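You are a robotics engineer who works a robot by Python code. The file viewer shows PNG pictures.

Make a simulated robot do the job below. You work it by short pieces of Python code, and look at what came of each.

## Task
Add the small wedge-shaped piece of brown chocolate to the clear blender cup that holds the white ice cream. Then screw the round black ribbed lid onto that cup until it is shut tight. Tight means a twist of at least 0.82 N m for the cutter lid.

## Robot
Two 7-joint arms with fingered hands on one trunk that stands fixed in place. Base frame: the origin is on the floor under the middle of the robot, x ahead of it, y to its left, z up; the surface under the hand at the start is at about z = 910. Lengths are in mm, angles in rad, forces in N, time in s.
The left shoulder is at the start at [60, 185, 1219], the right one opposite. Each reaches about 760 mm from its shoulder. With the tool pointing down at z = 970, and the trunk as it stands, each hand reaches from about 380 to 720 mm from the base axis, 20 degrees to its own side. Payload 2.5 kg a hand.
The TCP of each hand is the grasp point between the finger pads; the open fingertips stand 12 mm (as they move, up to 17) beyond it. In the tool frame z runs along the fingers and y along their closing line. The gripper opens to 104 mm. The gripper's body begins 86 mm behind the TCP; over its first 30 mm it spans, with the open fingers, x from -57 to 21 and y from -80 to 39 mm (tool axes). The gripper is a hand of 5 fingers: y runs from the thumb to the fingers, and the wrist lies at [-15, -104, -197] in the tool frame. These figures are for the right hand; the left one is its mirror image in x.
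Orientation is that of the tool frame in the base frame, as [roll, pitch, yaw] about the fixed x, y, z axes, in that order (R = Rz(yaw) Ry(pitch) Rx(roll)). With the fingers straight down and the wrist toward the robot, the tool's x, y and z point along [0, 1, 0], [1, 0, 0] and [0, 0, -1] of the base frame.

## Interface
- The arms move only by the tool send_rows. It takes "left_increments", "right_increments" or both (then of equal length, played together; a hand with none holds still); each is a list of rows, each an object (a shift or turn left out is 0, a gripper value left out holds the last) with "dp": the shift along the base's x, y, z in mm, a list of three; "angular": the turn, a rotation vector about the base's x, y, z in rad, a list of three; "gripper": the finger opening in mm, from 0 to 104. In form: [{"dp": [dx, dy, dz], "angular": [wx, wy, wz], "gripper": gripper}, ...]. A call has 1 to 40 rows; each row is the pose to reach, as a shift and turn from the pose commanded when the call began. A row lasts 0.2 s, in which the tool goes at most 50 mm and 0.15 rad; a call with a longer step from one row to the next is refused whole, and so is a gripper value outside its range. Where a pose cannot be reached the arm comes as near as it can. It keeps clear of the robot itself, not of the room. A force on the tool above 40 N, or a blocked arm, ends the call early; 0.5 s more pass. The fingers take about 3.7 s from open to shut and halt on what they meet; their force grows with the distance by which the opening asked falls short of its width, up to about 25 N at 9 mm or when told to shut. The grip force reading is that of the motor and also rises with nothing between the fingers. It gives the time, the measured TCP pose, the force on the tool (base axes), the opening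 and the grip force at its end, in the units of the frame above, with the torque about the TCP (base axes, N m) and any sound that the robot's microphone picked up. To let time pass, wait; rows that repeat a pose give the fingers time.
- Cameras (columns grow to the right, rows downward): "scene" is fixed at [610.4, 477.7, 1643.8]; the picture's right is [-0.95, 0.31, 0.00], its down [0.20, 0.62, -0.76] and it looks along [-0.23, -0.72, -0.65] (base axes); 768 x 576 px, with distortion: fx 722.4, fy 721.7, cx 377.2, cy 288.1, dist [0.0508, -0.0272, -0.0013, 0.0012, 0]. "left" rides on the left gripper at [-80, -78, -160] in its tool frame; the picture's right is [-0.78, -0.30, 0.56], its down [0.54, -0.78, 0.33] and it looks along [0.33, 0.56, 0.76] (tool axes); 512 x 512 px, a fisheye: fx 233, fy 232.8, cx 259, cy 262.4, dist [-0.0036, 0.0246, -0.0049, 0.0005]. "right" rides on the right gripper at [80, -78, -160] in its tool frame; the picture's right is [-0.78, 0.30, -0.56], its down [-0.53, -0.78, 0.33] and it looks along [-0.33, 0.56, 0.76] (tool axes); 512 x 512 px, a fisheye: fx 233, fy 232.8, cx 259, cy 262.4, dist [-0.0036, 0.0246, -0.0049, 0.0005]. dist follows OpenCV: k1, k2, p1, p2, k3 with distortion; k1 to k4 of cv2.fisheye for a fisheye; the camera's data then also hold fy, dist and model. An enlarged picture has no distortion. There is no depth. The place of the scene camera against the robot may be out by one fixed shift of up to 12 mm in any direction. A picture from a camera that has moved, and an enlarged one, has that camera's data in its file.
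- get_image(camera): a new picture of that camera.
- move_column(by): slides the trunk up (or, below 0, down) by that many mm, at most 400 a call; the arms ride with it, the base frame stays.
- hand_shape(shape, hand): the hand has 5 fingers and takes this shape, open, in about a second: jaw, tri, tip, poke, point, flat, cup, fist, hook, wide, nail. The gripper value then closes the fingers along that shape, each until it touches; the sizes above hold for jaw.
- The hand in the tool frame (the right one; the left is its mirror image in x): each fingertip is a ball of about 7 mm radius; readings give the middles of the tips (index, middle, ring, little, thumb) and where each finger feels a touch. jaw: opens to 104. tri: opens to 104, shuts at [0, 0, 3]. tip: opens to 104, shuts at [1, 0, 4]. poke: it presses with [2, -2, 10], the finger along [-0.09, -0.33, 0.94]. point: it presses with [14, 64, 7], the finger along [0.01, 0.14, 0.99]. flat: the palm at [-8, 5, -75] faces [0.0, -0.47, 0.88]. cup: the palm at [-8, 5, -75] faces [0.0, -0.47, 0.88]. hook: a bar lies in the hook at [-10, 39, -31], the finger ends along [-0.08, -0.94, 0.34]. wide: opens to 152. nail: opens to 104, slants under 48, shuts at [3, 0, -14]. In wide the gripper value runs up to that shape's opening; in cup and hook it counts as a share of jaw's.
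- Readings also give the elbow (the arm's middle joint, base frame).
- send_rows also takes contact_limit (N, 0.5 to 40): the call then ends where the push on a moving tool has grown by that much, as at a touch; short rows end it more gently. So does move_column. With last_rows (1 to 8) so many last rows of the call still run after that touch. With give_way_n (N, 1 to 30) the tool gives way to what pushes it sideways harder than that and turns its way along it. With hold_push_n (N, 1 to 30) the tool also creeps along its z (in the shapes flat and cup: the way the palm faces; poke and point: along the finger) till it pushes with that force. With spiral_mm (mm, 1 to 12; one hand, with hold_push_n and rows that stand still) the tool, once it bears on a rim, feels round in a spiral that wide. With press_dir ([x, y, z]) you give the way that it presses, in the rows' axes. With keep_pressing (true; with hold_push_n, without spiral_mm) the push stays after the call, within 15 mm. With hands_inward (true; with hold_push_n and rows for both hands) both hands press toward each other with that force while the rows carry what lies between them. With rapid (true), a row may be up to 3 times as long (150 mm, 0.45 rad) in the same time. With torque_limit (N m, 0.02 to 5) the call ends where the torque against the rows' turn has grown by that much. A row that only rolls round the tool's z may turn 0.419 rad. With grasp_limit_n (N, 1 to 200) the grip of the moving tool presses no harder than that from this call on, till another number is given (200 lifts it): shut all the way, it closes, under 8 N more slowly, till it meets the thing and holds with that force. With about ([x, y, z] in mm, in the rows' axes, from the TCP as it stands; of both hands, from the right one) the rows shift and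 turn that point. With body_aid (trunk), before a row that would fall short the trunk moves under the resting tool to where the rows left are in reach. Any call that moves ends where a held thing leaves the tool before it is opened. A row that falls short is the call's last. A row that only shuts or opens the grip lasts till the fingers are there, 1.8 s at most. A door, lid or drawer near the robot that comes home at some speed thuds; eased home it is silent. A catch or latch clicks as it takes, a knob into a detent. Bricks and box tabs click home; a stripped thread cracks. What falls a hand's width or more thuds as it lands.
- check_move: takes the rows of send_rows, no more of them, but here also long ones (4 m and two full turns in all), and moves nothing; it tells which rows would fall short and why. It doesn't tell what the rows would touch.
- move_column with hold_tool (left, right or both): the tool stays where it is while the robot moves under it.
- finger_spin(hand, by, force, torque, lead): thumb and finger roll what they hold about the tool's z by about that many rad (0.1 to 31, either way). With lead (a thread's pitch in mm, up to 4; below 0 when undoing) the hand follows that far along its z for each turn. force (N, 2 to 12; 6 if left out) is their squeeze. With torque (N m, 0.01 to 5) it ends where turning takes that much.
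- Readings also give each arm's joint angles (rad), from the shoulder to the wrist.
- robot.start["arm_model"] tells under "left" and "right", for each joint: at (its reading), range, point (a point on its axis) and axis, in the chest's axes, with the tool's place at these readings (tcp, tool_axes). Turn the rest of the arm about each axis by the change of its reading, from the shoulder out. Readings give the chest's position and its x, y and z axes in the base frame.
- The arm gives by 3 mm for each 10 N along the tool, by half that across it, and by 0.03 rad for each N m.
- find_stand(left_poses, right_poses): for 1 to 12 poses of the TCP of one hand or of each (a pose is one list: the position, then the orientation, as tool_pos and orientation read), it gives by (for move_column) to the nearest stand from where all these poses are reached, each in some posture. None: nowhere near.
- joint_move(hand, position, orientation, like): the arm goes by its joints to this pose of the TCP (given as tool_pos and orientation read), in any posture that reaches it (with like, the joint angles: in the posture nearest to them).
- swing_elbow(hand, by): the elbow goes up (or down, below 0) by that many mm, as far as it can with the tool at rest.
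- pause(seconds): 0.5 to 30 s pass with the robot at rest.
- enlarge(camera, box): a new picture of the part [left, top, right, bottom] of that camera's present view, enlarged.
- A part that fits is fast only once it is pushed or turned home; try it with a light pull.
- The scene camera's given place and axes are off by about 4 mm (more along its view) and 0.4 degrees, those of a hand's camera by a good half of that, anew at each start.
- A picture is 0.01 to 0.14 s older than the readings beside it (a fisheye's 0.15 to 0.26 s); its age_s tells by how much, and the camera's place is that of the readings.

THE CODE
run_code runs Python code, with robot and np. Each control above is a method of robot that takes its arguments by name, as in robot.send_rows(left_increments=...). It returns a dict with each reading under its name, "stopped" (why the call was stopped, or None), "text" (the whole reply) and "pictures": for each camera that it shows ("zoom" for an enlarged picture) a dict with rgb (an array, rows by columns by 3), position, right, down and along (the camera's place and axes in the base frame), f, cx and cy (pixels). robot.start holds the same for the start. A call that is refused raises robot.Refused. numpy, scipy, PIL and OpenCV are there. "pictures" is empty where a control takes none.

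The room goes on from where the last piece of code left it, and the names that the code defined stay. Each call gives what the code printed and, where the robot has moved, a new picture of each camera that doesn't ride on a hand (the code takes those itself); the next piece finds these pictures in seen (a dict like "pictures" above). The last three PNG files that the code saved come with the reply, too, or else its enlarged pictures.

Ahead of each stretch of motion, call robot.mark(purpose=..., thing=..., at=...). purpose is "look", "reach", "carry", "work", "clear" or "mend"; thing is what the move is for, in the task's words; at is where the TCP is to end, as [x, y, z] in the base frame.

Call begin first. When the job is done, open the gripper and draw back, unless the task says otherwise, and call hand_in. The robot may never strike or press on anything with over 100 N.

Request:
begin()

```text
The code runs in /workdir/runs/start0.
clock: 0.0
left_tool_pos: [453.1, 110.9, 1288.4]
left_orientation: [-3.142, 0.0, 1.57]
left_contact_force: [0.2, 0.4, -0.4]
left_ft_torque: [0.0, 0.0, 0.0]
left_finger_gap: 103.5
left_grasp_force: 0.1
left_shape: jaw
left_fingertips: [[-5.8, 58.5, 2.7], [10.5, 59.3, 3.9], [27.2, 60.2, -0.7], [43.1, 56.9, -19.1], [-0.5, -59.6, 1.9]]
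left_joint angles: [1.89, 0.522, -0.956, 1.606, 1.276, -2.011, 0.929]
left_elbow: [286.1, 303.7, 1307.8]
right_tool_pos: [442.1, -294.2, 1288.9]
right_orientation: [-3.141, 0.0, 1.57]
right_contact_force: [-0.1, -0.7, 0.6]
right_ft_torque: [0.01, 0.01, 0.01]
right_finger_gap: 103.6
right_grasp_force: 0.1
right_shape: jaw
right_fingertips: [[6.5, 58.6, 3.4], [-11.4, 58.3, 3.3], [-28.7, 58.8, 0.2], [-43.1, 57.6, -18.9], [0.1, -58.9, 1.5]]
right_joint angles: [1.773, 0.941, -0.752, 1.564, -1.855, 2.005, -2.688]
right_elbow: [222.5, -394.6, 1266.0]
trunk travel left (down, up): [-614.0, 326.0]
chest position: [-0.5, 0.6, 1218.6]
chest axes: [[1.0, -0.0002, 0.0], [0.0002, 1.0, 0.0], [0.0, 0.0, 1.0]]
at 0 s; pictures: scene
```

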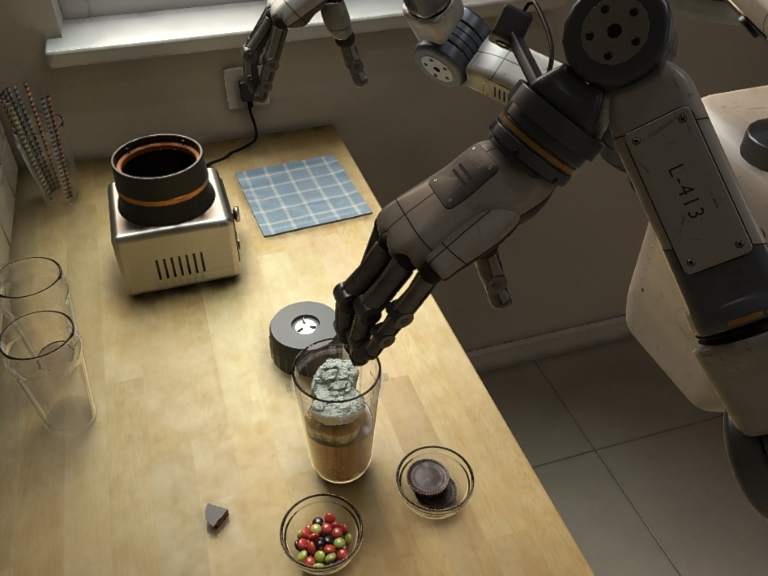

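```python
from PIL import Image
import cv2
print(robot.start.keys())
print(robot.start['arm_model'])
sc=robot.start['pictures']['scene']
print({k:v for k,v in sc.items() if k!='rgb'})
def save(p,name,scale=1):
    im=Image.fromarray(p['rgb'] if isinstance(p,dict) else p)
    if scale!=1: im=im.resize((int(im.width*scale),int(im.height*scale)),Image.LANCZOS)
    im.save(name)
L0=robot.get_image(camera='left')['pictures']['left']
R0=robot.get_image(camera='right')['pictures']['right']
print({k:v for k,v in L0.items() if k!='rgb'})
print({k:v for k,v in R0.items() if k!='rgb'})
z0=robot.enlarge(camera='scene',box=[230,280,450,500])['pictures']['zoom']
print({k:v for k,v in z0.items() if k!='rgb'}, z0['rgb'].shape)
save(L0,'l.png',2);save(R0,'r.png',2);save(z0,'z.png')
```

```text
dict_keys(['stopped', 'text', 'clock', 'left_tool_pos', 'left_orientation', 'left_contact_force', 'left_ft_torque', 'left_finger_gap', 'left_grasp_force', 'left_shape', 'left_fingertips', 'left_joint angles', 'left_elbow', 'right_tool_pos', 'right_orientation', 'right_contact_force', 'right_ft_torque', 'right_finger_gap', 'right_grasp_force', 'right_shape', 'right_fingertips', 'right_joint angles', 'right_elbow', 'trunk travel left (down, up)', 'chest position', 'chest axes', 'pictures', 'arm_model'])
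{'left': {'at': [1.89072, 0.5215, -0.95627, 1.60535, 1.27584, -2.0101, 0.92886], 'range': [[-1.15192, 2.96706], [-0.40143, 2.56563], [-2.56563, 2.56563], [0.03491, 2.51327], [-2.86234, 2.86234], [-2.00713, 2.00713], [-3.00197, 3.00197]], 'point': [[60.0, 126.2, 0.0], [60.0, 185.0, 0.0], [126.7, 225.3, 22.1], [286.3, 305.3, 87.1], [317.6, 254.4, 148.4], [348.8, 126.2, 266.1], [381.9, 126.2, 222.2]], 'axis': [[0.0, -1.0, 0.0], [-0.3145, 0.0, 0.9493], [-0.8231, -0.4981, -0.2727], [0.5296, -0.4999, -0.6853], [-0.1764, 0.7253, -0.6655], [-0.6399, -0.5982, -0.4823], [-0.6019, 0.0, 0.7986]], 'slides': [False, False, False, False, False, False, False], 'tcp': [453.2, 111.2, 68.8], 'tool_axes': [[0.0005, 1.0, 0.0004], [1.0, -0.0005, 0.0001], [0.0001, 0.0004, -1.0]]}, 'right': {'at': [1.77378, 0.94143, -0.75276, 1.56382, -1.85511, 2.00556, -2.68781], 'range': [[-1.15192, 2.96706], [-0.40143, 2.56563], [-2.56563, 2.56563], [0.03491, 2.51327], [-2.86234, 2.86234], [-2.00713, 2.00713], [-3.00197, 3.00197]], 'point': [[60.0, -126.2, 0.0], [60.0, -185.0, 0.0], [106.7, -250.5, 9.6], [223.5, -395.2, 48.6], [268.1, -378.4, 119.6], [338.5, -308.3, 265.9], [371.6, -308.3, 221.9]], 'axis': [[0.0, -1.0, 0.0], [0.2016, 0.0, -0.9795], [0.5766, -0.8084, 0.1187], [-0.7157, -0.4296, 0.5506], [0.3981, 0.3967, 0.8271], [-0.35, 0.8991, -0.2628], [0.6013, 0.0006, -0.799]], 'slides': [False, False, False, False, False, False, False], 'tcp': [442.9, -293.2, 68.6], 'tool_axes': [[0.0002, 1.0, 0.0009], [1.0, -0.0002, -0.0006], [-0.0006, 0.0009, -1.0]]}}
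{'position': array([ 610.4,  477.7, 1643.8]), 'right': array([-0.9508,  0.3097,  0.    ]), 'down': array([ 0.202 ,  0.6202, -0.758 ]), 'along': array([-0.2347, -0.7207, -0.6523]), 'f': 722.4, 'cx': 377.2, 'cy': 288.1, 'fy': 721.7, 'dist': array([ 0.0508, -0.0272, -0.0013,  0.0012,  0.    ]), 'model': 'radial', 'age_s': 0.023}
{'position': array([ 374.8,   32.2, 1448.2]), 'right': array([-0.2969, -0.7751, -0.5577]), 'down': array([-0.7765,  0.5359, -0.3314]), 'along': array([ 0.5558,  0.3346, -0.761 ]), 'f': 233.0, 'cx': 259.0, 'cy': 262.4, 'fy': 232.8, 'dist': array([-0.0036,  0.0246, -0.0049,  0.0005]), 'model': 'fisheye', 'age_s': 0.198}
{'position': array([ 365.4, -212.2, 1447.1]), 'right': array([ 0.2957, -0.777 ,  0.5557]), 'down': array([-0.7777, -0.5336, -0.3322]), 'along': array([ 0.5547, -0.334 , -0.7621]), 'f': 233.0, 'cx': 259.0, 'cy': 262.4, 'fy': 232.8, 'dist': array([-0.0036,  0.0246, -0.0049,  0.0005]), 'model': 'fisheye', 'age_s': 0.231}
{'position': array([ 610.4,  477.7, 1643.8]), 'right': array([-0.9508,  0.3097,  0.    ]), 'down': array([ 0.202 ,  0.6202, -0.758 ]), 'along': array([-0.2347, -0.7207, -0.6523]), 'f': 1895.3, 'cx': 481.3, 'cy': 21.1, 'age_s': 0.023} (576, 768, 3)
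at 0 s; pictures: l.png, r.png, z.png
```

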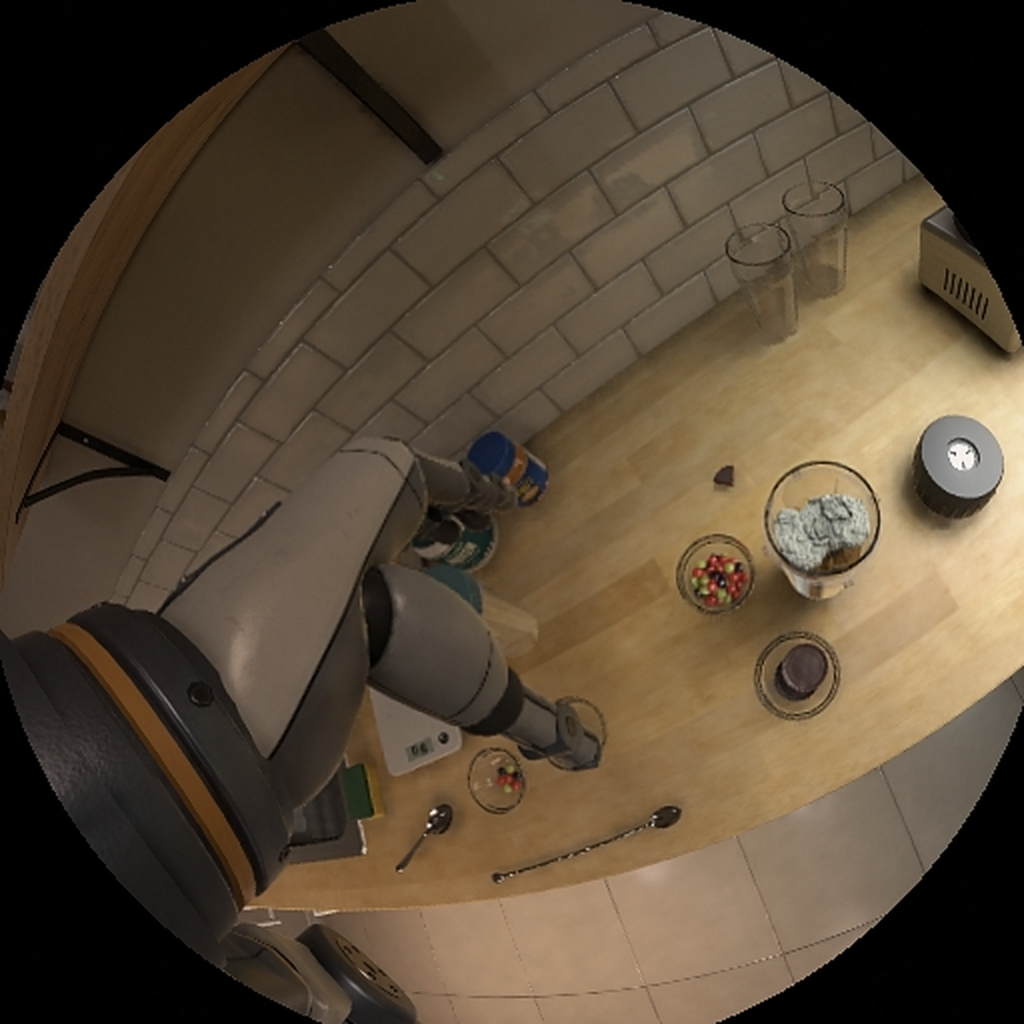

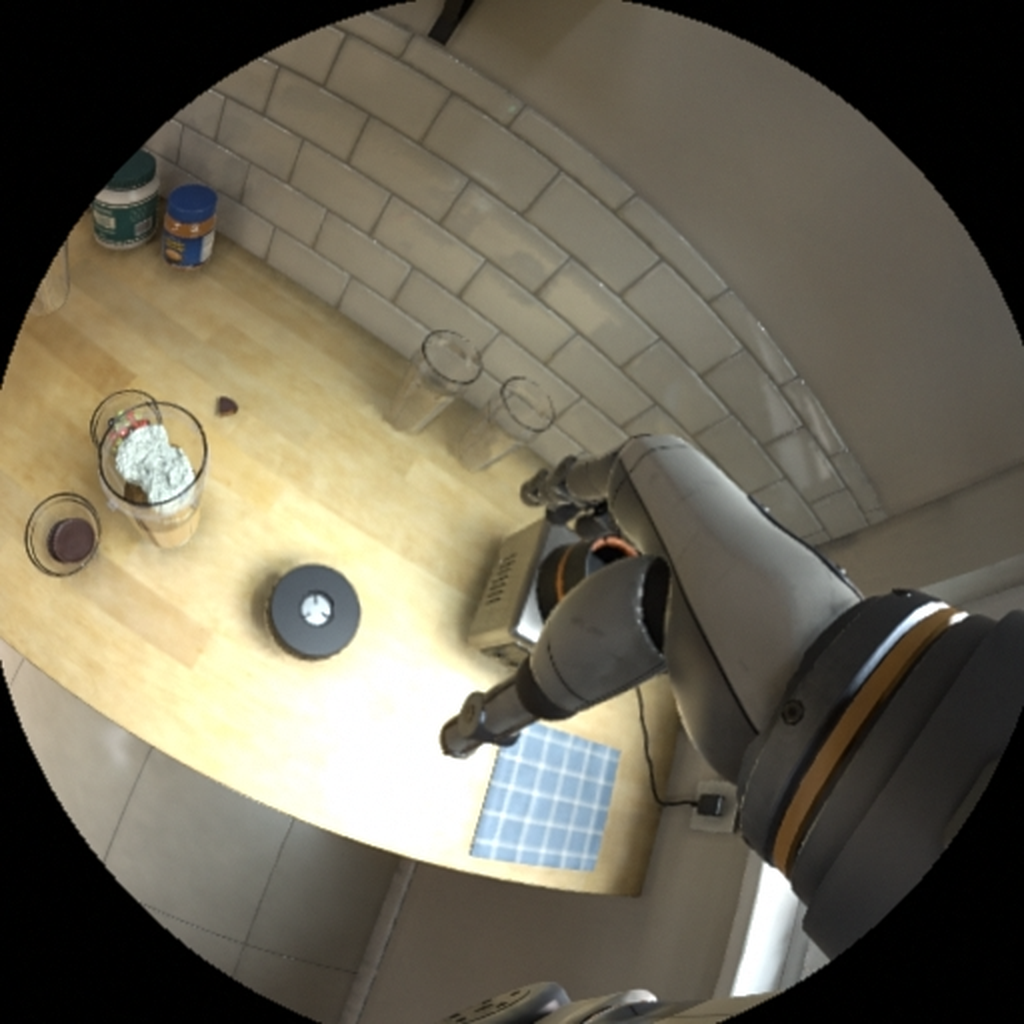

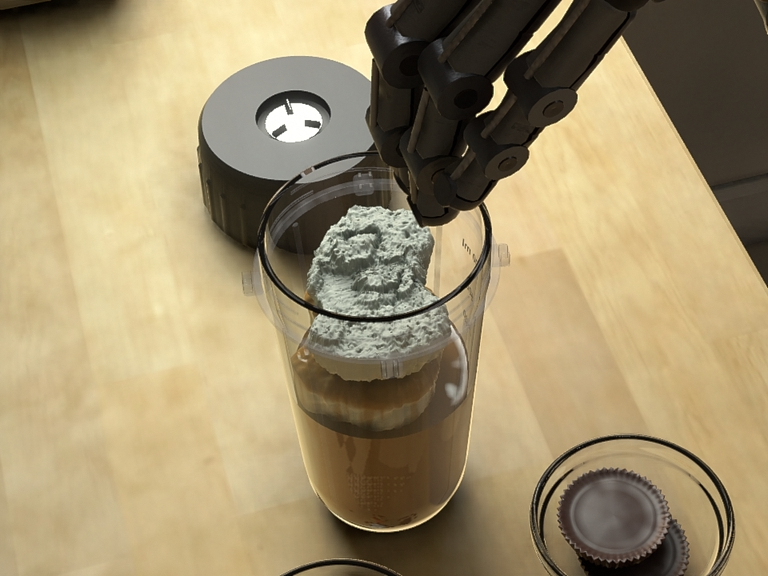

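```python
from scipy.spatial.transform import Rotation as Rot
from scipy.optimize import least_squares
def Rc(c):
    M=np.array([c['right'],c['down'],c['along']],float).T
    u,s,vt=np.linalg.svd(M); return u@vt
def ray(c,u,v):
    K=np.array([[c['f'],0,c['cx']],[0,c.get('fy',c['f']),c['cy']],[0,0,1.]])
    p=np.array([[[u,v]]],float)
    m=c.get('model')
    if m=='fisheye': q=cv2.fisheye.undistortPoints(p,K,np.array(c['dist'],float))[0,0]
    elif m=='radial': q=cv2.undistortPoints(p,K,np.array(c['dist'],float))[0,0]
    else: q=np.array([(u-c['cx'])/K[0,0],(v-c['cy'])/K[1,1]])
    d=Rc(c)@np.array([q[0],q[1],1.]); return np.array(c['position'],float), d/np.linalg.norm(d)
def proj(c,P):
    P=np.atleast_2d(np.array(P,float)); X=(P-np.array(c['position']))@Rc(c)
    m=c.get('model'); fx=c['f']; fy=c.get('fy',fx)
    if m=='fisheye':
        r=np.hypot(X[:,0],X[:,1]); th=np.arctan2(r,X[:,2]); k=c['dist']
        td=th*(1+k[0]*th**2+k[1]*th**4+k[2]*th**6+k[3]*th**8); x=X[:,0]/r*td; y=X[:,1]/r*td
    else:
        x=X[:,0]/X[:,2]; y=X[:,1]/X[:,2]
        if m=='radial':
            k1,k2,p1,p2,k3=c['dist']; r2=x*x+y*y; s=1+k1*r2+k2*r2*r2+k3*r2**3
            x,y=x*s+2*p1*x*y+p2*(r2+2*x*x), y*s+p1*(r2+2*y*y)+2*p2*x*y
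    return np.c_[x*fx+c['cx'],y*fy+c['cy']]
def onz(c,u,v,z):
    o,d=ray(c,u,v); return o+d*(z-o[2])/d[2]
def tri(*obs):
    A=np.zeros((3,3));b=np.zeros(3);rs=[]
    for c,u,v in obs:
        o,d=ray(c,u,v); M=np.eye(3)-np.outer(d,d); A+=M;b+=M@o; rs.append((o,M))
    P=np.linalg.solve(A,b); return P,[round(float(np.linalg.norm(M@(P-o))),1) for o,M in rs]
np.set_printoptions(precision=2,suppress=True)
print('lid',tri((sc,306,325),(L0,481,227),(R0,158,304)))
print('choc',tri((sc,216,514),(L0,362,238),(R0,113,203)))
print(tri((L0,481,227),(R0,158,304)),tri((L0,362,238),(R0,113,203)))
def zoom(cam,box): return robot.enlarge(camera=cam,box=[int(b) for b in box])['pictures']['zoom']
zc=zoom('scene',[152,468,280,564])
zl=zoom('left',[340,195,510,325]); zr=zoom('right',[35,180,195,340])
for z in (zc,zl,zr): print({k:v for k,v in z.items() if k!='rgb'}, z['rgb'].shape)
save(zc,'a.png');save(zl,'b.png',2);save(zr,'c.png',2)
```

```text
lid (array([ 481.76, -247.47,  956.51]), [7.0, 8.2, 4.4])
choc (array([644.82, -14.69, 915.97]), [3.8, 3.7, 2.6])
(array([ 478.04, -243.58,  979.57]), [1.9, 1.9]) (array([640.54, -17.41, 927.13]), [0.9, 0.9])
{'position': array([ 610.4,  477.7, 1643.8]), 'right': array([-0.95,  0.31,  0.  ]), 'down': array([ 0.2 ,  0.62, -0.76]), 'along': array([-0.23, -0.72, -0.65]), 'f': 4358.4, 'cx': 1351.3, 'cy': -1080.9, 'age_s': 0.023} (576, 768, 3)
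{'position': array([ 374.8,   32.2, 1448.2]), 'right': array([-0.3 , -0.78, -0.56]), 'down': array([-0.78,  0.54, -0.33]), 'along': array([ 0.56,  0.33, -0.76]), 'f': 343.6, 'cx': -124.6, 'cy': 262.5, 'age_s': 0.198} (512, 512, 3)
{'position': array([ 365.4, -212.2, 1447.1]), 'right': array([ 0.3 , -0.78,  0.56]), 'down': array([-0.78, -0.53, -0.33]), 'along': array([ 0.55, -0.33, -0.76]), 'f': 425.4, 'cx': 631.7, 'cy': 263.4, 'age_s': 0.231} (512, 512, 3)
at 0 s; pictures: a.png, b.png, c.png
```

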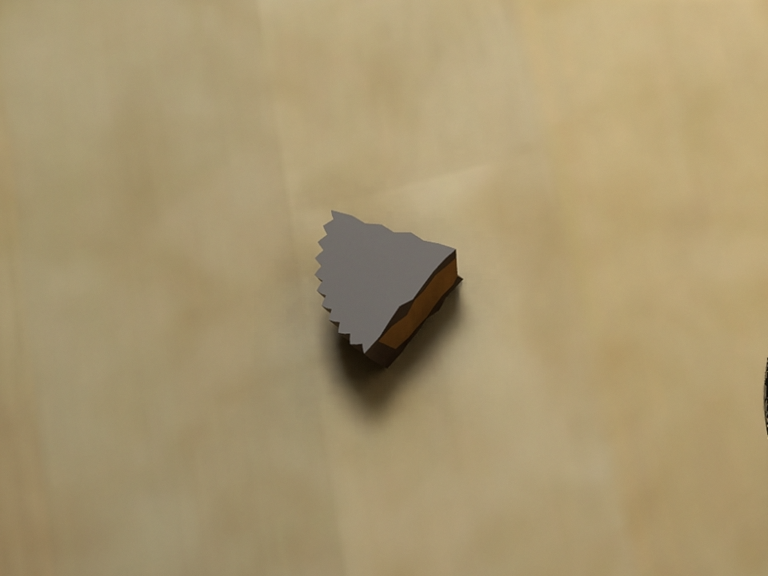

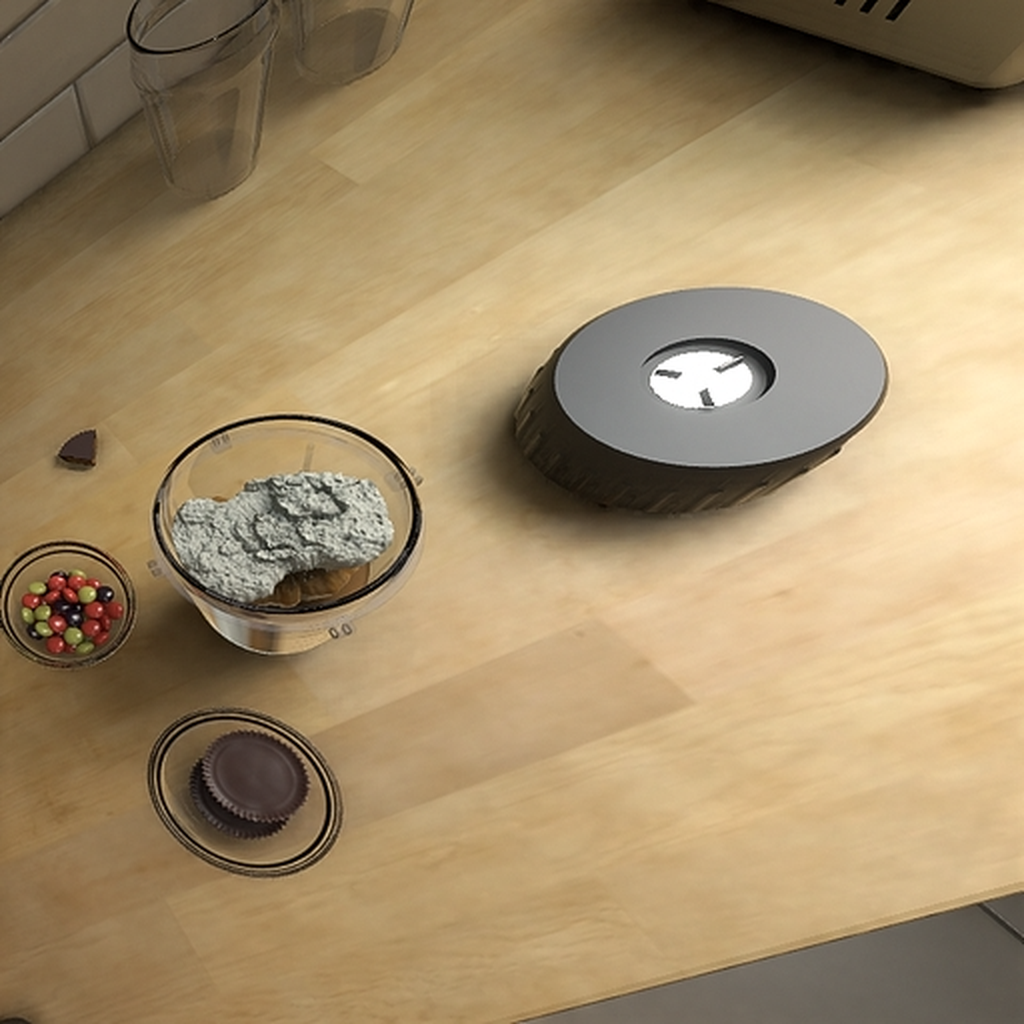

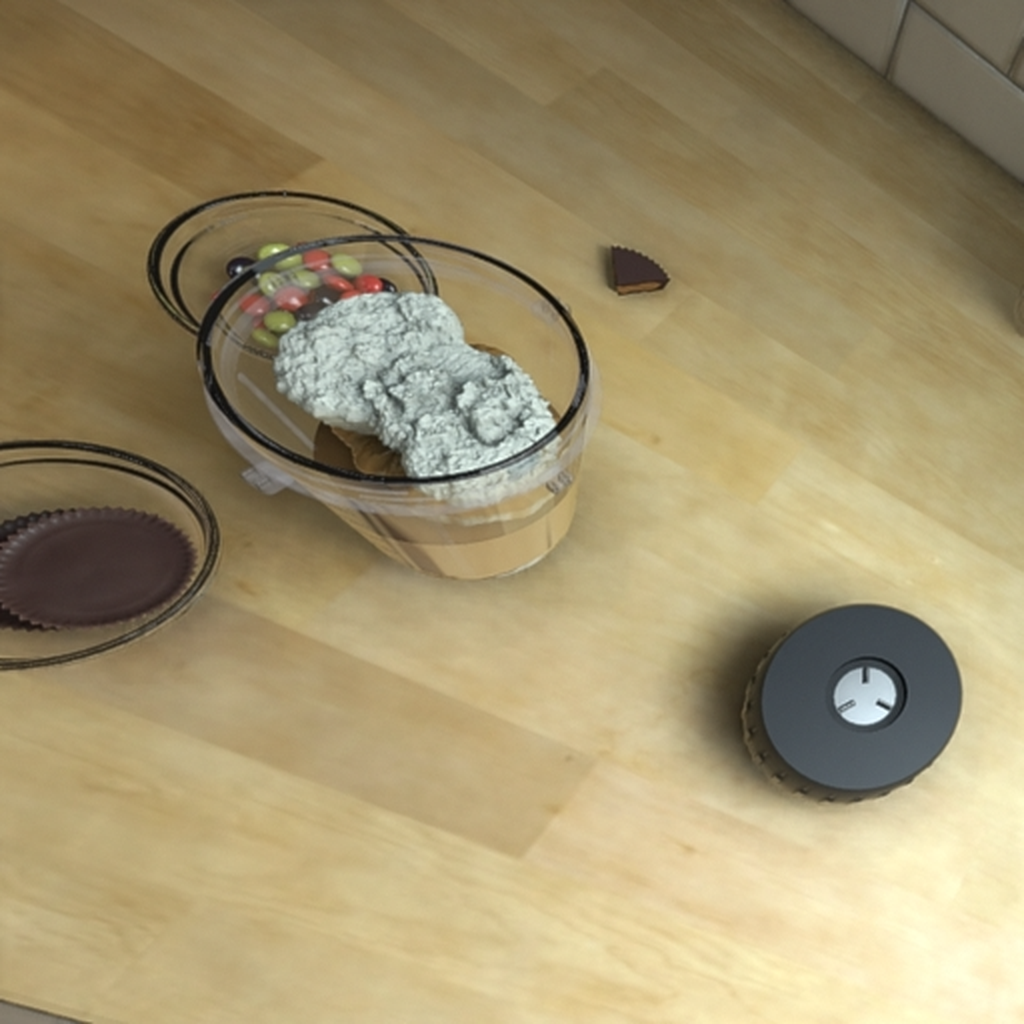

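```python
def ortho(c,z,xr=(330,800),yr=(-420,200),res=0.6):
    xs=np.arange(xr[1],xr[0],-res); ys=np.arange(yr[1],yr[0],-res)
    X,Y=np.meshgrid(xs,ys,indexing='ij')
    uv=proj(c,np.c_[X.ravel(),Y.ravel(),np.full(X.size,z)]).astype(np.float32).reshape(*X.shape,2)
    return cv2.remap(c['rgb'],uv[...,0],uv[...,1],cv2.INTER_CUBIC)
zs=zoom('scene',[130,270,538,576])
zl2=zoom('left',[310,170,500,360]); zr2=zoom('right',[20,150,240,370])
save(ortho(zs,910),'a.png');save(ortho(zl2,910),'b.png');save(ortho(zr2,910),'c.png')
```

```text
at 0 s; pictures: a.png, b.png, c.png
```

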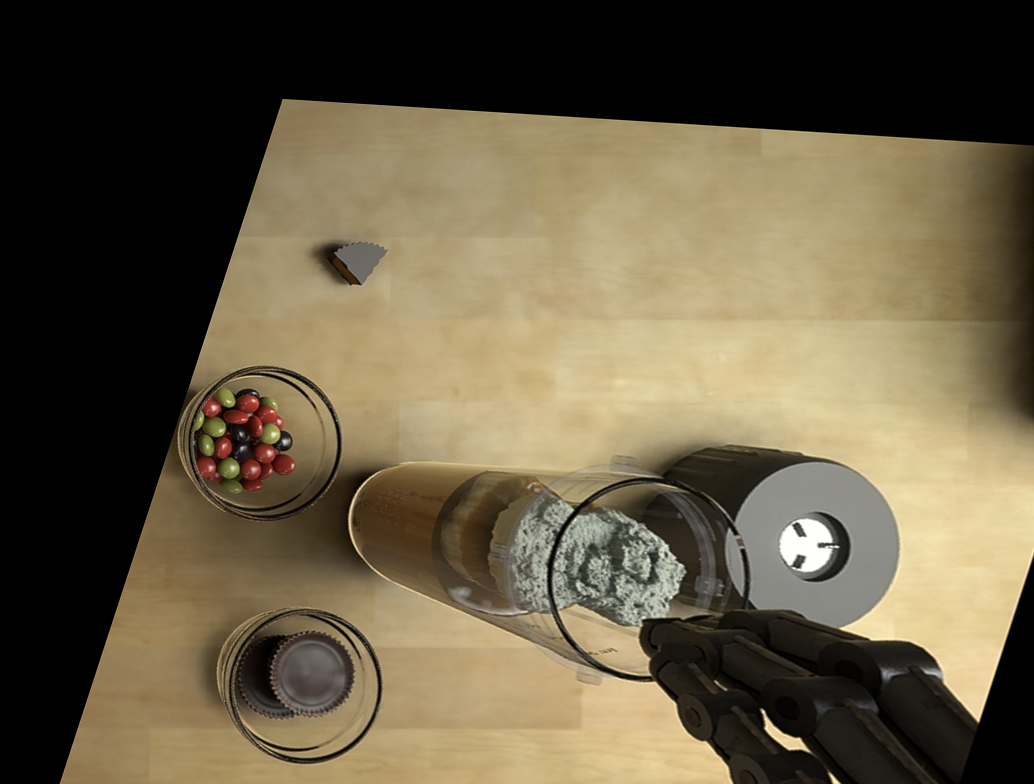

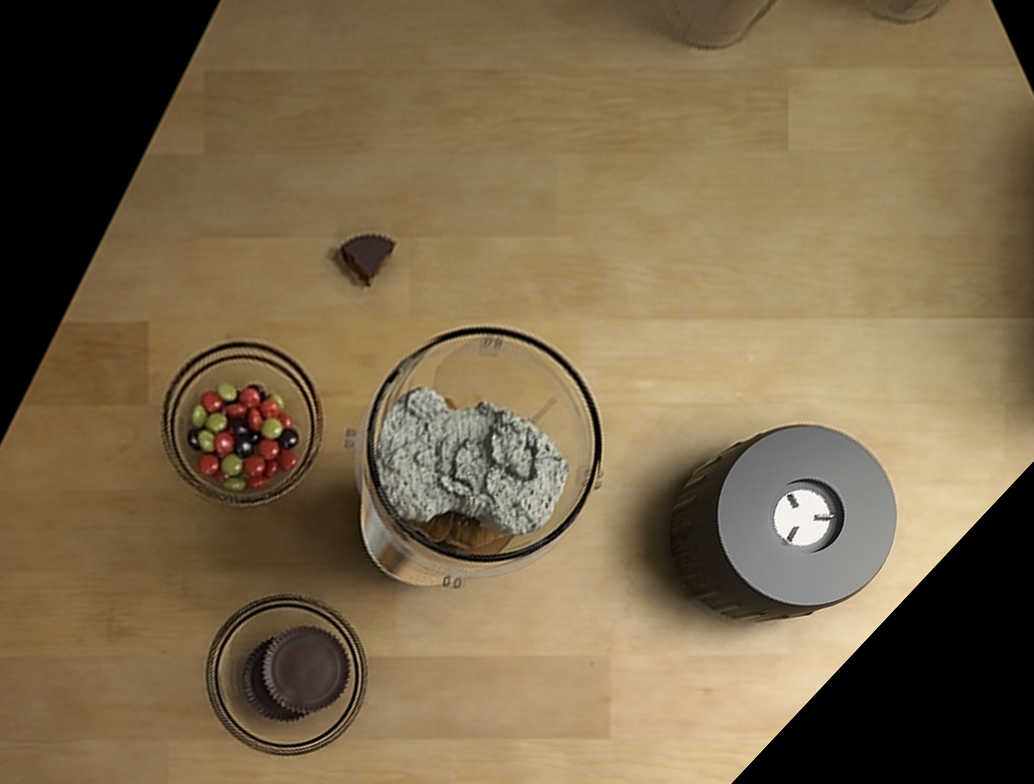

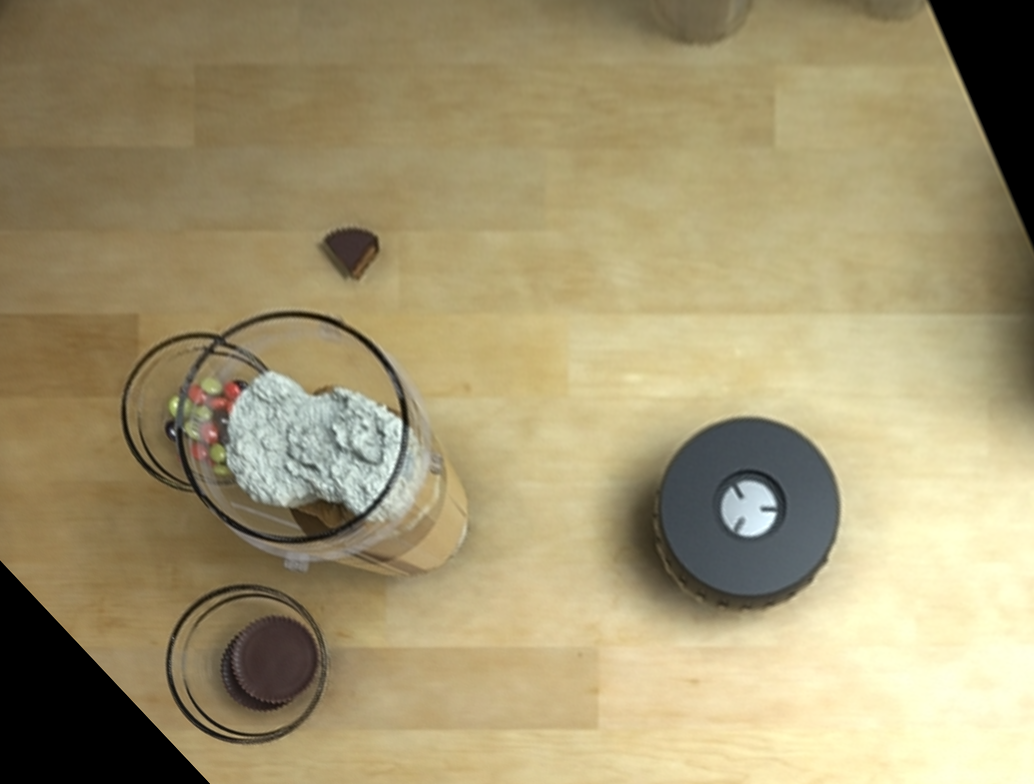

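```python
s_lid=zoom('scene',[250,290,378,386]); s_cup=zoom('scene',[240,325,460,490])
l_lid=zoom('left',[448,198,510,264]); r_lid=zoom('right',[120,270,196,346])
l_cup=zoom('left',[368,220,454,306]); r_cup=zoom('right',[35,190,125,280])
for z in (s_lid,s_cup,l_lid,r_lid,l_cup,r_cup): print(z['f'],z['cx'],z['cy'])
save(np.vstack([s_lid['rgb'],s_cup['rgb']]),'a.png')
save(np.hstack([l_lid['rgb'],r_lid['rgb']]),'b.png',1.5)
save(np.hstack([l_cup['rgb'],r_cup['rgb']]),'c.png',1.5)
```

```text
4335.4 762.7 -11.8
2524.2 478.9 -128.7
638.0 -664.7 403.3
1175.8 838.0 -15.9
843.9 -426.3 252.8
628.6 919.7 370.0
at 0 s; pictures: a.png, b.png, c.png
```

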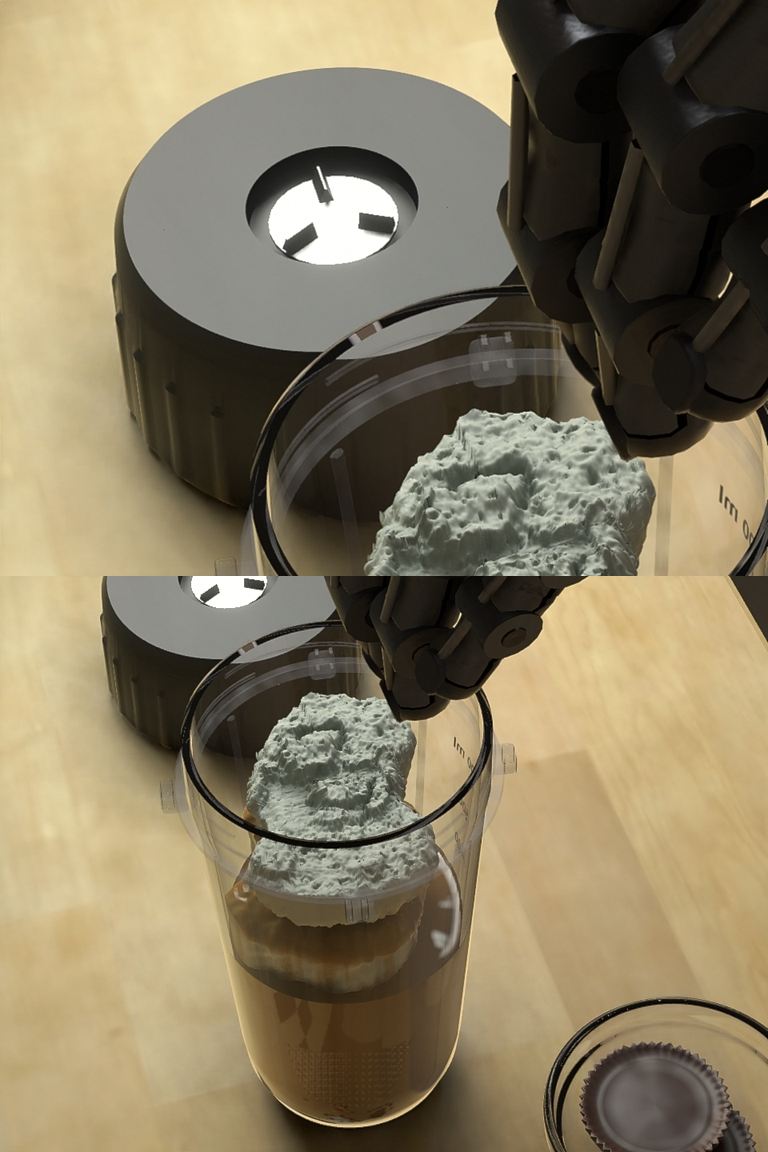

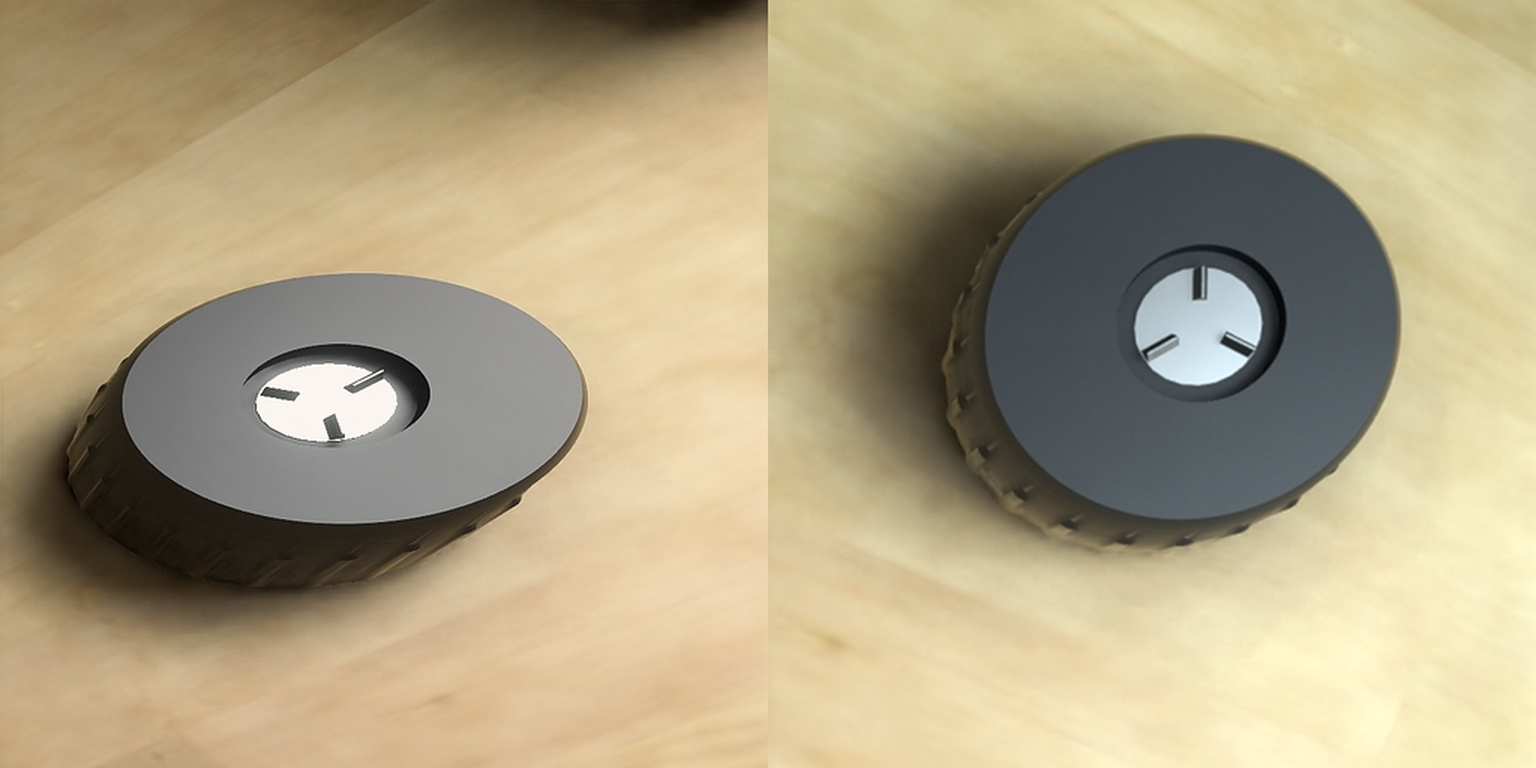

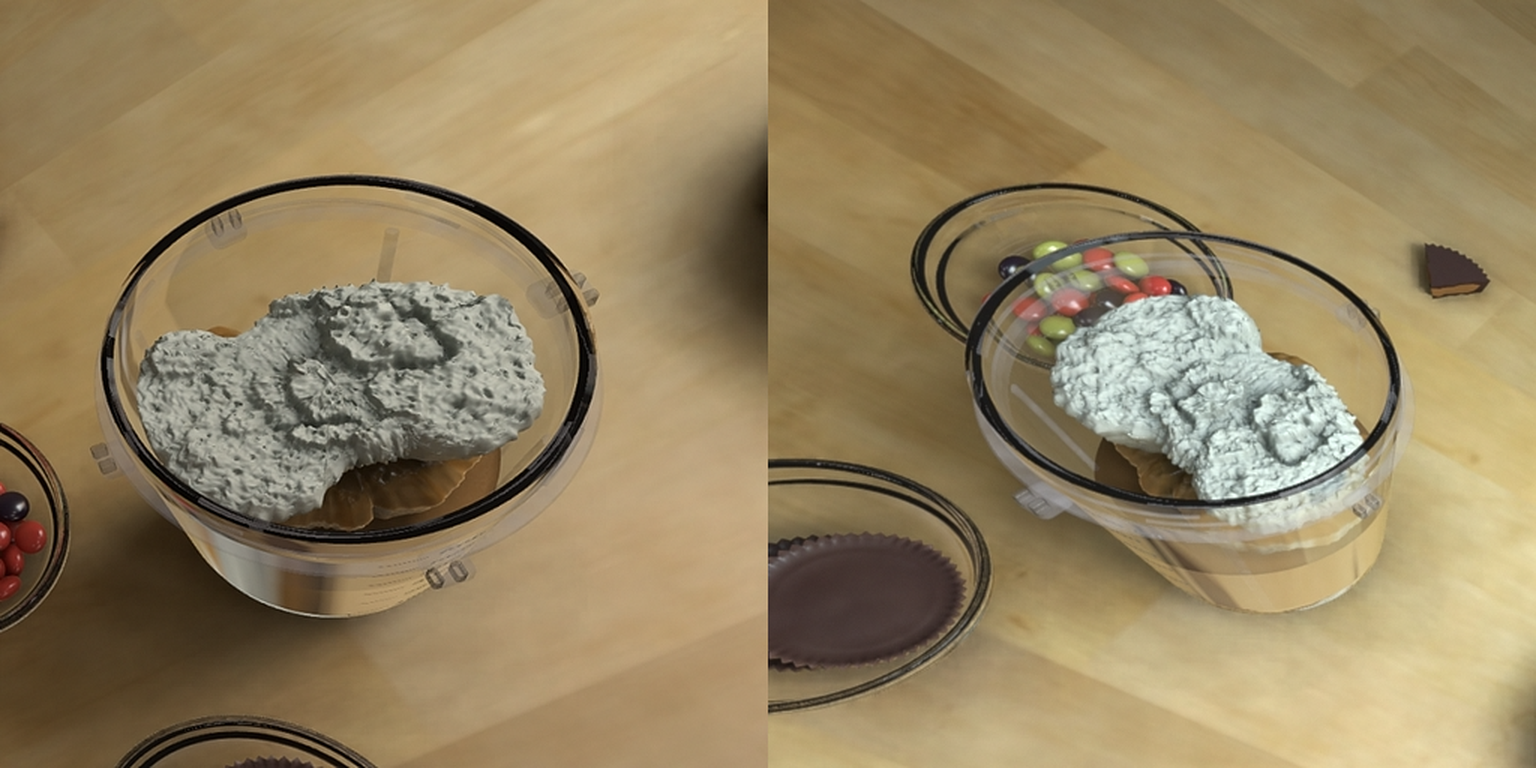

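```python
from scipy.ndimage import map_coordinates, gaussian_filter, gaussian_filter1d
for c in (sc,zs,s_lid,s_cup,zc,z0): c['name']='scene'
for c in (L0,zl,zl2,l_lid,l_cup): c['name']='left'
for c in (R0,zr,zr2,r_lid,r_cup): c['name']='right'
def zoom(cam,box):
    c=robot.enlarge(camera=cam,box=[int(round(b)) for b in box])['pictures']['zoom']; c['name']=cam; return c
def pic(cam):
    c=robot.get_image(camera=cam)['pictures'][cam]; c['name']=cam; return c
CORR={n:np.zeros(6) for n in ('scene','left','right')}
def cc(c,corr=None):
    k=(corr or CORR)[c['name']]; R=Rc(c); d=dict(c)
    d['position']=np.array(c['position'])+R@k[:3]; R2=R@Rot.from_rotvec(k[3:]).as_matrix()
    d['right'],d['down'],d['along']=R2.T; return d
def hp(im):
    g=np.log(im.astype(np.float32).mean(2)+5); return (gaussian_filter(g,1.5)-gaussian_filter(g,10)).astype(np.float32)
def woodmask(im):
    h=cv2.cvtColor(im,cv2.COLOR_RGB2HSV); return (h[...,0]>14)&(h[...,0]<32)&(h[...,1]>45)&(h[...,2]>70)
def match(c1,c2,z=910,xr=(330,800),yr=(-420,200),res=0.6,S=40,W=40,thr=0.7,step=50):
    a=ortho(cc(c1),z,xr,yr,res); b=ortho(cc(c2),z,xr,yr,res); A=hp(a);B=hp(b)
    ma=cv2.erode(woodmask(a).astype(np.uint8),np.ones((25,25))); mb=cv2.erode(woodmask(b).astype(np.uint8),np.ones((25,25)))
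    out=[]
    for i in range(W+S,A.shape[0]-W-S,step):
        for j in range(W+S,A.shape[1]-W-S,step):
            if ma[i-W:i+W,j-W:j+W].min()==0: continue
            r=cv2.matchTemplate(B[i-W-S:i+W+S,j-W-S:j+W+S],A[i-W:i+W,j-W:j+W],cv2.TM_CCOEFF_NORMED)
            p,q=np.unravel_index(r.argmax(),r.shape)
            if r.max()<thr or min(p,q)<1 or max(p,q)>=2*S: continue
            if mb[i+p-S-W:i+p-S+W,j+q-S-W:j+q-S+W].min()==0: continue
            dp=0.5*(r[p-1,q]-r[p+1,q])/(r[p-1,q]-2*r[p,q]+r[p+1,q]); dq=0.5*(r[p,q-1]-r[p,q+1])/(r[p,q-1]-2*r[p,q]+r[p,q+1])
            P1=[xr[1]-i*res,yr[1]-j*res,z]; P2=[xr[1]-(i+p+dp-S)*res,yr[1]-(j+q+dq-S)*res,z]
            out.append((c1,proj(cc(c1),P1)[0],c2,proj(cc(c2),P2)[0],np.array(P1),np.array(P2)-P1,r.max()))
    return out
m1=match(zl2,zr2); m2=match(zl2,zs); m3=match(zr2,zs)
for m in (m1,m2,m3):
    print(len(m))
    for x in m[::3]: print(x[4][:2],x[5][:2],round(float(x[6]),2))
def circ(C,r,n=72):
    t=np.linspace(0,2*np.pi,n,endpoint=False); return np.array(C)+np.c_[r*np.cos(t),r*np.sin(t),0*t]
def fitcirc(c,pts,z):
    P=np.array([onz(c,u,v,z) for u,v in pts])[:,:2]
    s=np.linalg.lstsq(np.c_[2*P,np.ones(len(P))],(P**2).sum(1),rcond=None)[0]; r=np.sqrt(s[2]+s[0]**2+s[1]**2)
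    return np.array([s[0],s[1],z]),r,np.linalg.norm(P-s[:2],axis=1)-r
def edges(c,pts,z,mode='edge',w=1.5,n=120,keep=0.35,Cr=None):
    C,r=(fitcirc(c,pts,z)[:2] if Cr is None else Cr); g=c['rgb'].astype(float).mean(2); out=[]
    rs=np.linspace(r-w,r+w,61)
    for t in np.linspace(0,2*np.pi,n,endpoint=False):
        uv=proj(c,np.array(C)+np.c_[rs*np.cos(t),rs*np.sin(t),0*rs])
        if uv.min()<1 or uv[:,0].max()>g.shape[1]-2 or uv[:,1].max()>g.shape[0]-2: continue
        p=map_coordinates(g,[uv[:,1],uv[:,0]],order=1)
        d=gaussian_filter1d(p,2.5,order=1)
        s={'edge':np.abs(d),'up':d,'down':-d,'dark':-gaussian_filter1d(p,0.8/(2*w/60))}[mode]
        k=s.argmax()
        if 3<k<57: out.append(uv[k])
    out=np.array(out)
    for th in (1.2,0.8,0.5,keep):
        e=fitcirc(c,out,z)[2]; out=out[np.abs(e)<max(th,keep)]
    return out
E={}
E['lidtop']=[(s_lid,edges(s_lid,[(124,205),(345,68),(300,354),(180,108),(170,305),(480,120)],970)),
 (l_lid,edges(l_lid,np.array([(122,400),(360,273),(583,395),(350,523),(200,492),(500,303)])/1.5,970,w=1)),
 (r_lid,edges(r_lid,(np.array([(985,340),(1200,137),(1397,315),(1185,519),(1050,470)])-[768,0])/1.5,970,w=1))]
E['lidhole']=[(s_lid,edges(s_lid,[(246,205),(333,146),(418,202),(333,265)],970,w=0.8)),
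 (l_lid,edges(l_lid,np.array([(241,393),(335,344),(430,395),(335,447)])/1.5,970,w=0.8)),
 (r_lid,edges(r_lid,(np.array([(1117,325),(1203,245),(1286,322),(1200,402)])-[768,0])/1.5,970,w=0.8))]
E['rim']=[(s_cup,edges(s_cup,np.array([(185,735),(330,844),(489,725),(300,625),(230,815),(440,810)])-[0,576],1078,'dark',3)),
 (l_cup,edges(l_cup,np.array([(107,375),(350,181),(588,360),(345,537),(180,497),(520,240)])/1.5,1078,'dark',3)),
 (r_cup,edges(r_cup,(np.array([(971,350),(1160,235),(1396,385),(1200,503),(1050,465)])-[768,0])/1.5,1078,'dark',3))]
for k,v in E.items():
    for c,p in v:
        C,r,e=fitcirc(c,p,1078 if k=='rim' else 970); print(k,c['name'],len(p),C,round(r,2),e.std().round(2))
```

```text
81
[752.  32.] [3.75 6.08] 0.95
[752. -58.] [3.09 6.31] 0.91
[ 752. -148.] [2.59 6.87] 0.91
[ 752. -238.] [2.86 7.61] 0.86
[ 752. -328.] [1.38 8.88] 0.93
[722. -28.] [3.38 5.88] 0.87
[ 722. -118.] [2.78 6.64] 0.91
[ 722. -208.] [2.32 7.17] 0.93
[ 722. -298.] [1.87 8.03] 0.91
[692.  32.] [4.08 6.05] 0.89
[692. -58.] [3.36 6.16] 0.87
[ 692. -148.] [2.83 6.61] 0.92
[ 692. -238.] [2.23 7.74] 0.88
[ 692. -328.] [1.84 8.88] 0.82
[662.  32.] [4.24 5.76] 0.95
[ 662. -148.] [3.16 6.71] 0.94
[ 662. -238.] [2.73 7.74] 0.87
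[ 662. -328.] [2.21 9.01] 0.85
[ 632. -148.] [3.3 6.7] 0.94
[ 632. -238.] [3.17 7.68] 0.96
[ 632. -328.] [2.7  8.74] 0.91
[ 602. -238.] [3.23 7.65] 0.97
[ 602. -328.] [2.81 8.56] 0.92
[512. 152.] [5.08 5.89] 0.85
[422. -88.] [5.25 6.58] 0.95
[392. -58.] [5.16 6.11] 0.95
[ 392. -148.] [5.35 6.85] 0.92
22
[ 662. -118.] [-0.22 13.09] 0.72
[ 662. -328.] [-2.07 18.04] 0.84
[ 632. -208.] [-0.54 15.08] 0.81
[ 632. -298.] [-1.03 17.43] 0.88
[ 602. -208.] [-0.16 15.13] 0.88
[ 602. -298.] [-0.88 17.85] 0.88
[ 572. -208.] [ 0.86 15.54] 0.85
[392. -88.] [ 4.95 17.28] 0.81
30
[662. -88.] [-3.54  6.2 ] 0.73
[ 662. -208.] [-3.88  8.03] 0.72
[ 662. -358.] [-4.41  9.73] 0.8
[ 632. -208.] [-3.8  7.5] 0.82
[ 632. -298.] [-4.05  9.57] 0.82
[ 602. -148.] [-2.89  7.46] 0.73
[ 602. -238.] [-3.67  8.98] 0.87
[ 602. -328.] [-3.96 10.96] 0.91
[ 572. -148.] [-2.3  7.8] 0.73
[ 572. -358.] [-3.51 11.6 ] 0.81
lidtop scene 44 [ 484.83 -226.49  970.  ] 45.47 0.2
lidtop left 117 [ 477.7  -248.74  970.  ] 47.68 0.11
lidtop right 101 [ 482.17 -245.87  970.  ] 47.55 0.19
lidhole scene 114 [ 483.32 -226.06  970.  ] 19.35 0.1
lidhole left 111 [ 477.68 -248.74  970.  ] 19.81 0.1
lidhole right 120 [ 481.56 -245.65  970.  ] 19.56 0.08
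rim scene 69 [ 488.54  -35.95 1078.  ] 45.82 0.18
rim left 94 [ 483.57  -51.72 1078.  ] 47.1 0.16
rim right 101 [ 487.92  -49.46 1078.  ] 46.62 0.16
at 0 s; pictures: none, as the robot has not moved
```

```python
def rays(c,uv):
    uv=np.array(uv,float).reshape(-1,2)
    if c.get('model'): return np.array([ray(c,*p)[1] for p in uv])@Rc(c)
    return np.c_[(uv[:,0]-c['cx'])/c['f'],(uv[:,1]-c['cy'])/c['f'],np.ones(len(uv))]
def hit(c,dl,z,corr):
    k=corr[c['name']]; R=c.setdefault('R',Rc(c)); o=np.array(c['position'])+R@k[:3]
    R2=R@Rot.from_rotvec(k[3:]).as_matrix()
    g=c.get('grp')
    if g is not None and g in corr:
        o=o+corr[g][:3]; R2=Rot.from_rotvec(corr[g][3:]).as_matrix()@R2
    d=dl@R2.T
    return o+d*((z-o[2])/d[:,2])[:,None]
def bundle(MS,E,init,PT={},zt=(910,3.0),same=[],verbose=True):
    names=['scene','left','right']; ks=list(E); pk=list(PT)
    allc=[m[0][0] for m in MS]+[m[0][2] for m in MS]+[c for k in ks for c,p in E[k]]+[c for k in pk for c,p in PT[k]]
    gs=sorted({c['grp'] for c in allc if c.get('grp')})
    ms=[(m[0][0],rays(m[0][0],[x[1] for x in m]),m[0][2],rays(m[0][2],[x[3] for x in m])) for m in MS]
    es={k:[(c,rays(c,p)) for c,p in E[k]] for k in ks}
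    ps={k:[(c,rays(c,p)) for c,p in PT[k]] for k in pk}
    x0=np.r_[np.concatenate([CORR[n] for n in names]),zt[0],np.concatenate([init[k] for k in ks+pk]),np.zeros(6*len(gs))]
    og=19+4*len(ks)+3*len(pk)
    def f(x):
        corr={n:x[6*i:6*i+6] for i,n in enumerate(names)}; r=[]
        for i,g in enumerate(gs):
            corr[g]=x[og+6*i:og+6*i+6]; r.append(corr[g]/[.6,.6,.6,.0015,.0015,.0015])
        r.append(corr['scene']/[7,7,9,.006,.006,.006])
        for n in names[1:]: r.append(corr[n]/[2,2,3,.004,.004,.004])
        r.append([(x[18]-zt[0])/zt[1]])
        for c1,d1,c2,d2 in ms:
            r.append(((hit(c1,d1,x[18],corr)-hit(c2,d2,x[18],corr))[:,:2]/(0.4*max(1,np.sqrt(len(d1)/20)))).ravel())
        for i,k in enumerate(ks):
            p=x[19+4*i:23+4*i]
            for c,d in es[k]:
                r.append((np.linalg.norm(hit(c,d,p[2],corr)[:,:2]-p[:2],axis=1)-p[3])/(0.25*max(1,np.sqrt(len(d)/10))))
        for i,k in enumerate(pk):
            p=x[19+4*len(ks)+3*i:][:3]
            for c,d in ps[k]: r.append((hit(c,d,p[2],corr)[0,:2]-p[:2])/0.6)
        return np.concatenate(r)
    s=least_squares(f,x0,loss='soft_l1',f_scale=2,x_scale='jac'); x=s.x
    sd=np.sqrt(np.diag(np.linalg.inv(s.jac.T@s.jac))); out={'zt':x[18]}
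    for i,n in enumerate(names):
        CORR[n]=x[6*i:6*i+6].copy(); print(n,CORR[n][:3],np.degrees(CORR[n][3:]),'sd',sd[6*i:6*i+3],np.degrees(sd[6*i+3:6*i+6]))
    print('table',x[18].round(2),sd[18].round(2),'rms',np.sqrt(np.mean(s.fun**2)).round(2))
    for i,k in enumerate(ks): out[k]=x[19+4*i:23+4*i]; print(k,out[k],sd[19+4*i:23+4*i])
    for i,k in enumerate(pk): j=19+4*len(ks)+3*i; out[k]=x[j:j+3]; print(k,out[k],sd[j:j+3])
    for i,g in enumerate(gs): print(g,x[og+6*i:og+6*i+3],np.degrees(x[og+6*i+3:og+6*i+6]))
    return out
E['lidtop'][0]=(s_lid,edges(s_lid,None,970,'edge',w=0.8,Cr=([483.3,-226.06,970],46.6)))
print(fitcirc(s_lid,E['lidtop'][0][1],970)[:2],len(E['lidtop'][0][1]))
for c in (L0,zl,zl2,l_lid,l_cup): c['grp']='L0'
for c in (R0,zr,zr2,r_lid,r_cup): c['grp']='R0'
l_ch=zoom('left',[342,218,382,258]); r_ch=zoom('right',[93,183,133,223]); l_ch['grp']='L0'; r_ch['grp']='R0'
init={'lidtop':[480,-245,970,47],'lidhole':[480,-245,970,19.5],'rim':[486,-50,1078,46.5]}
B=bundle([m1,m2,m3],E,init)
save(np.hstack([l_ch['rgb'],r_ch['rgb']]),'b.png',1.5)
s_rh=zoom('scene',[220,0,380,120]); s_lh=zoom('scene',[320,225,520,375])
save(s_rh,'a.png');save(s_lh,'c.png')
```

```text
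(array([ 483.4, -226. ,  970. ]), np.float64(46.51812529181841)) 94
scene [ 0.77 -3.33  2.2 ] [ 0.49 -0.2  -0.34] sd [2.44 2.57 4.59] [0.07 0.13 0.11]
left [ 1.02 -1.48  4.32] [-0.04 -0.17  0.12] sd [1.7  1.65 2.17] [0.12 0.12 0.14]
right [-2.02  0.8  -1.55] [-0.03  0.21 -0.09] sd [1.95 1.65 2.09] [0.13 0.12 0.14]
table 916.08 3.88 rms 2.2
lidtop [ 481.12 -246.38  966.51   47.62] [2.13 2.21 3.57 0.34]
lidhole [ 480.89 -246.32  966.53   19.73] [2.13 2.21 3.57 0.15]
rim [ 486.08  -49.65 1077.74   46.54] [2.03 1.72 2.94 0.33]
L0 [ 0.15 -0.09 -0.12] [ 0.03 -0.   -0.  ]
R0 [-0.14  0.11 -0.07] [-0.03 -0.01 -0.  ]
at 0 s; pictures: b.png, a.png, c.png
```

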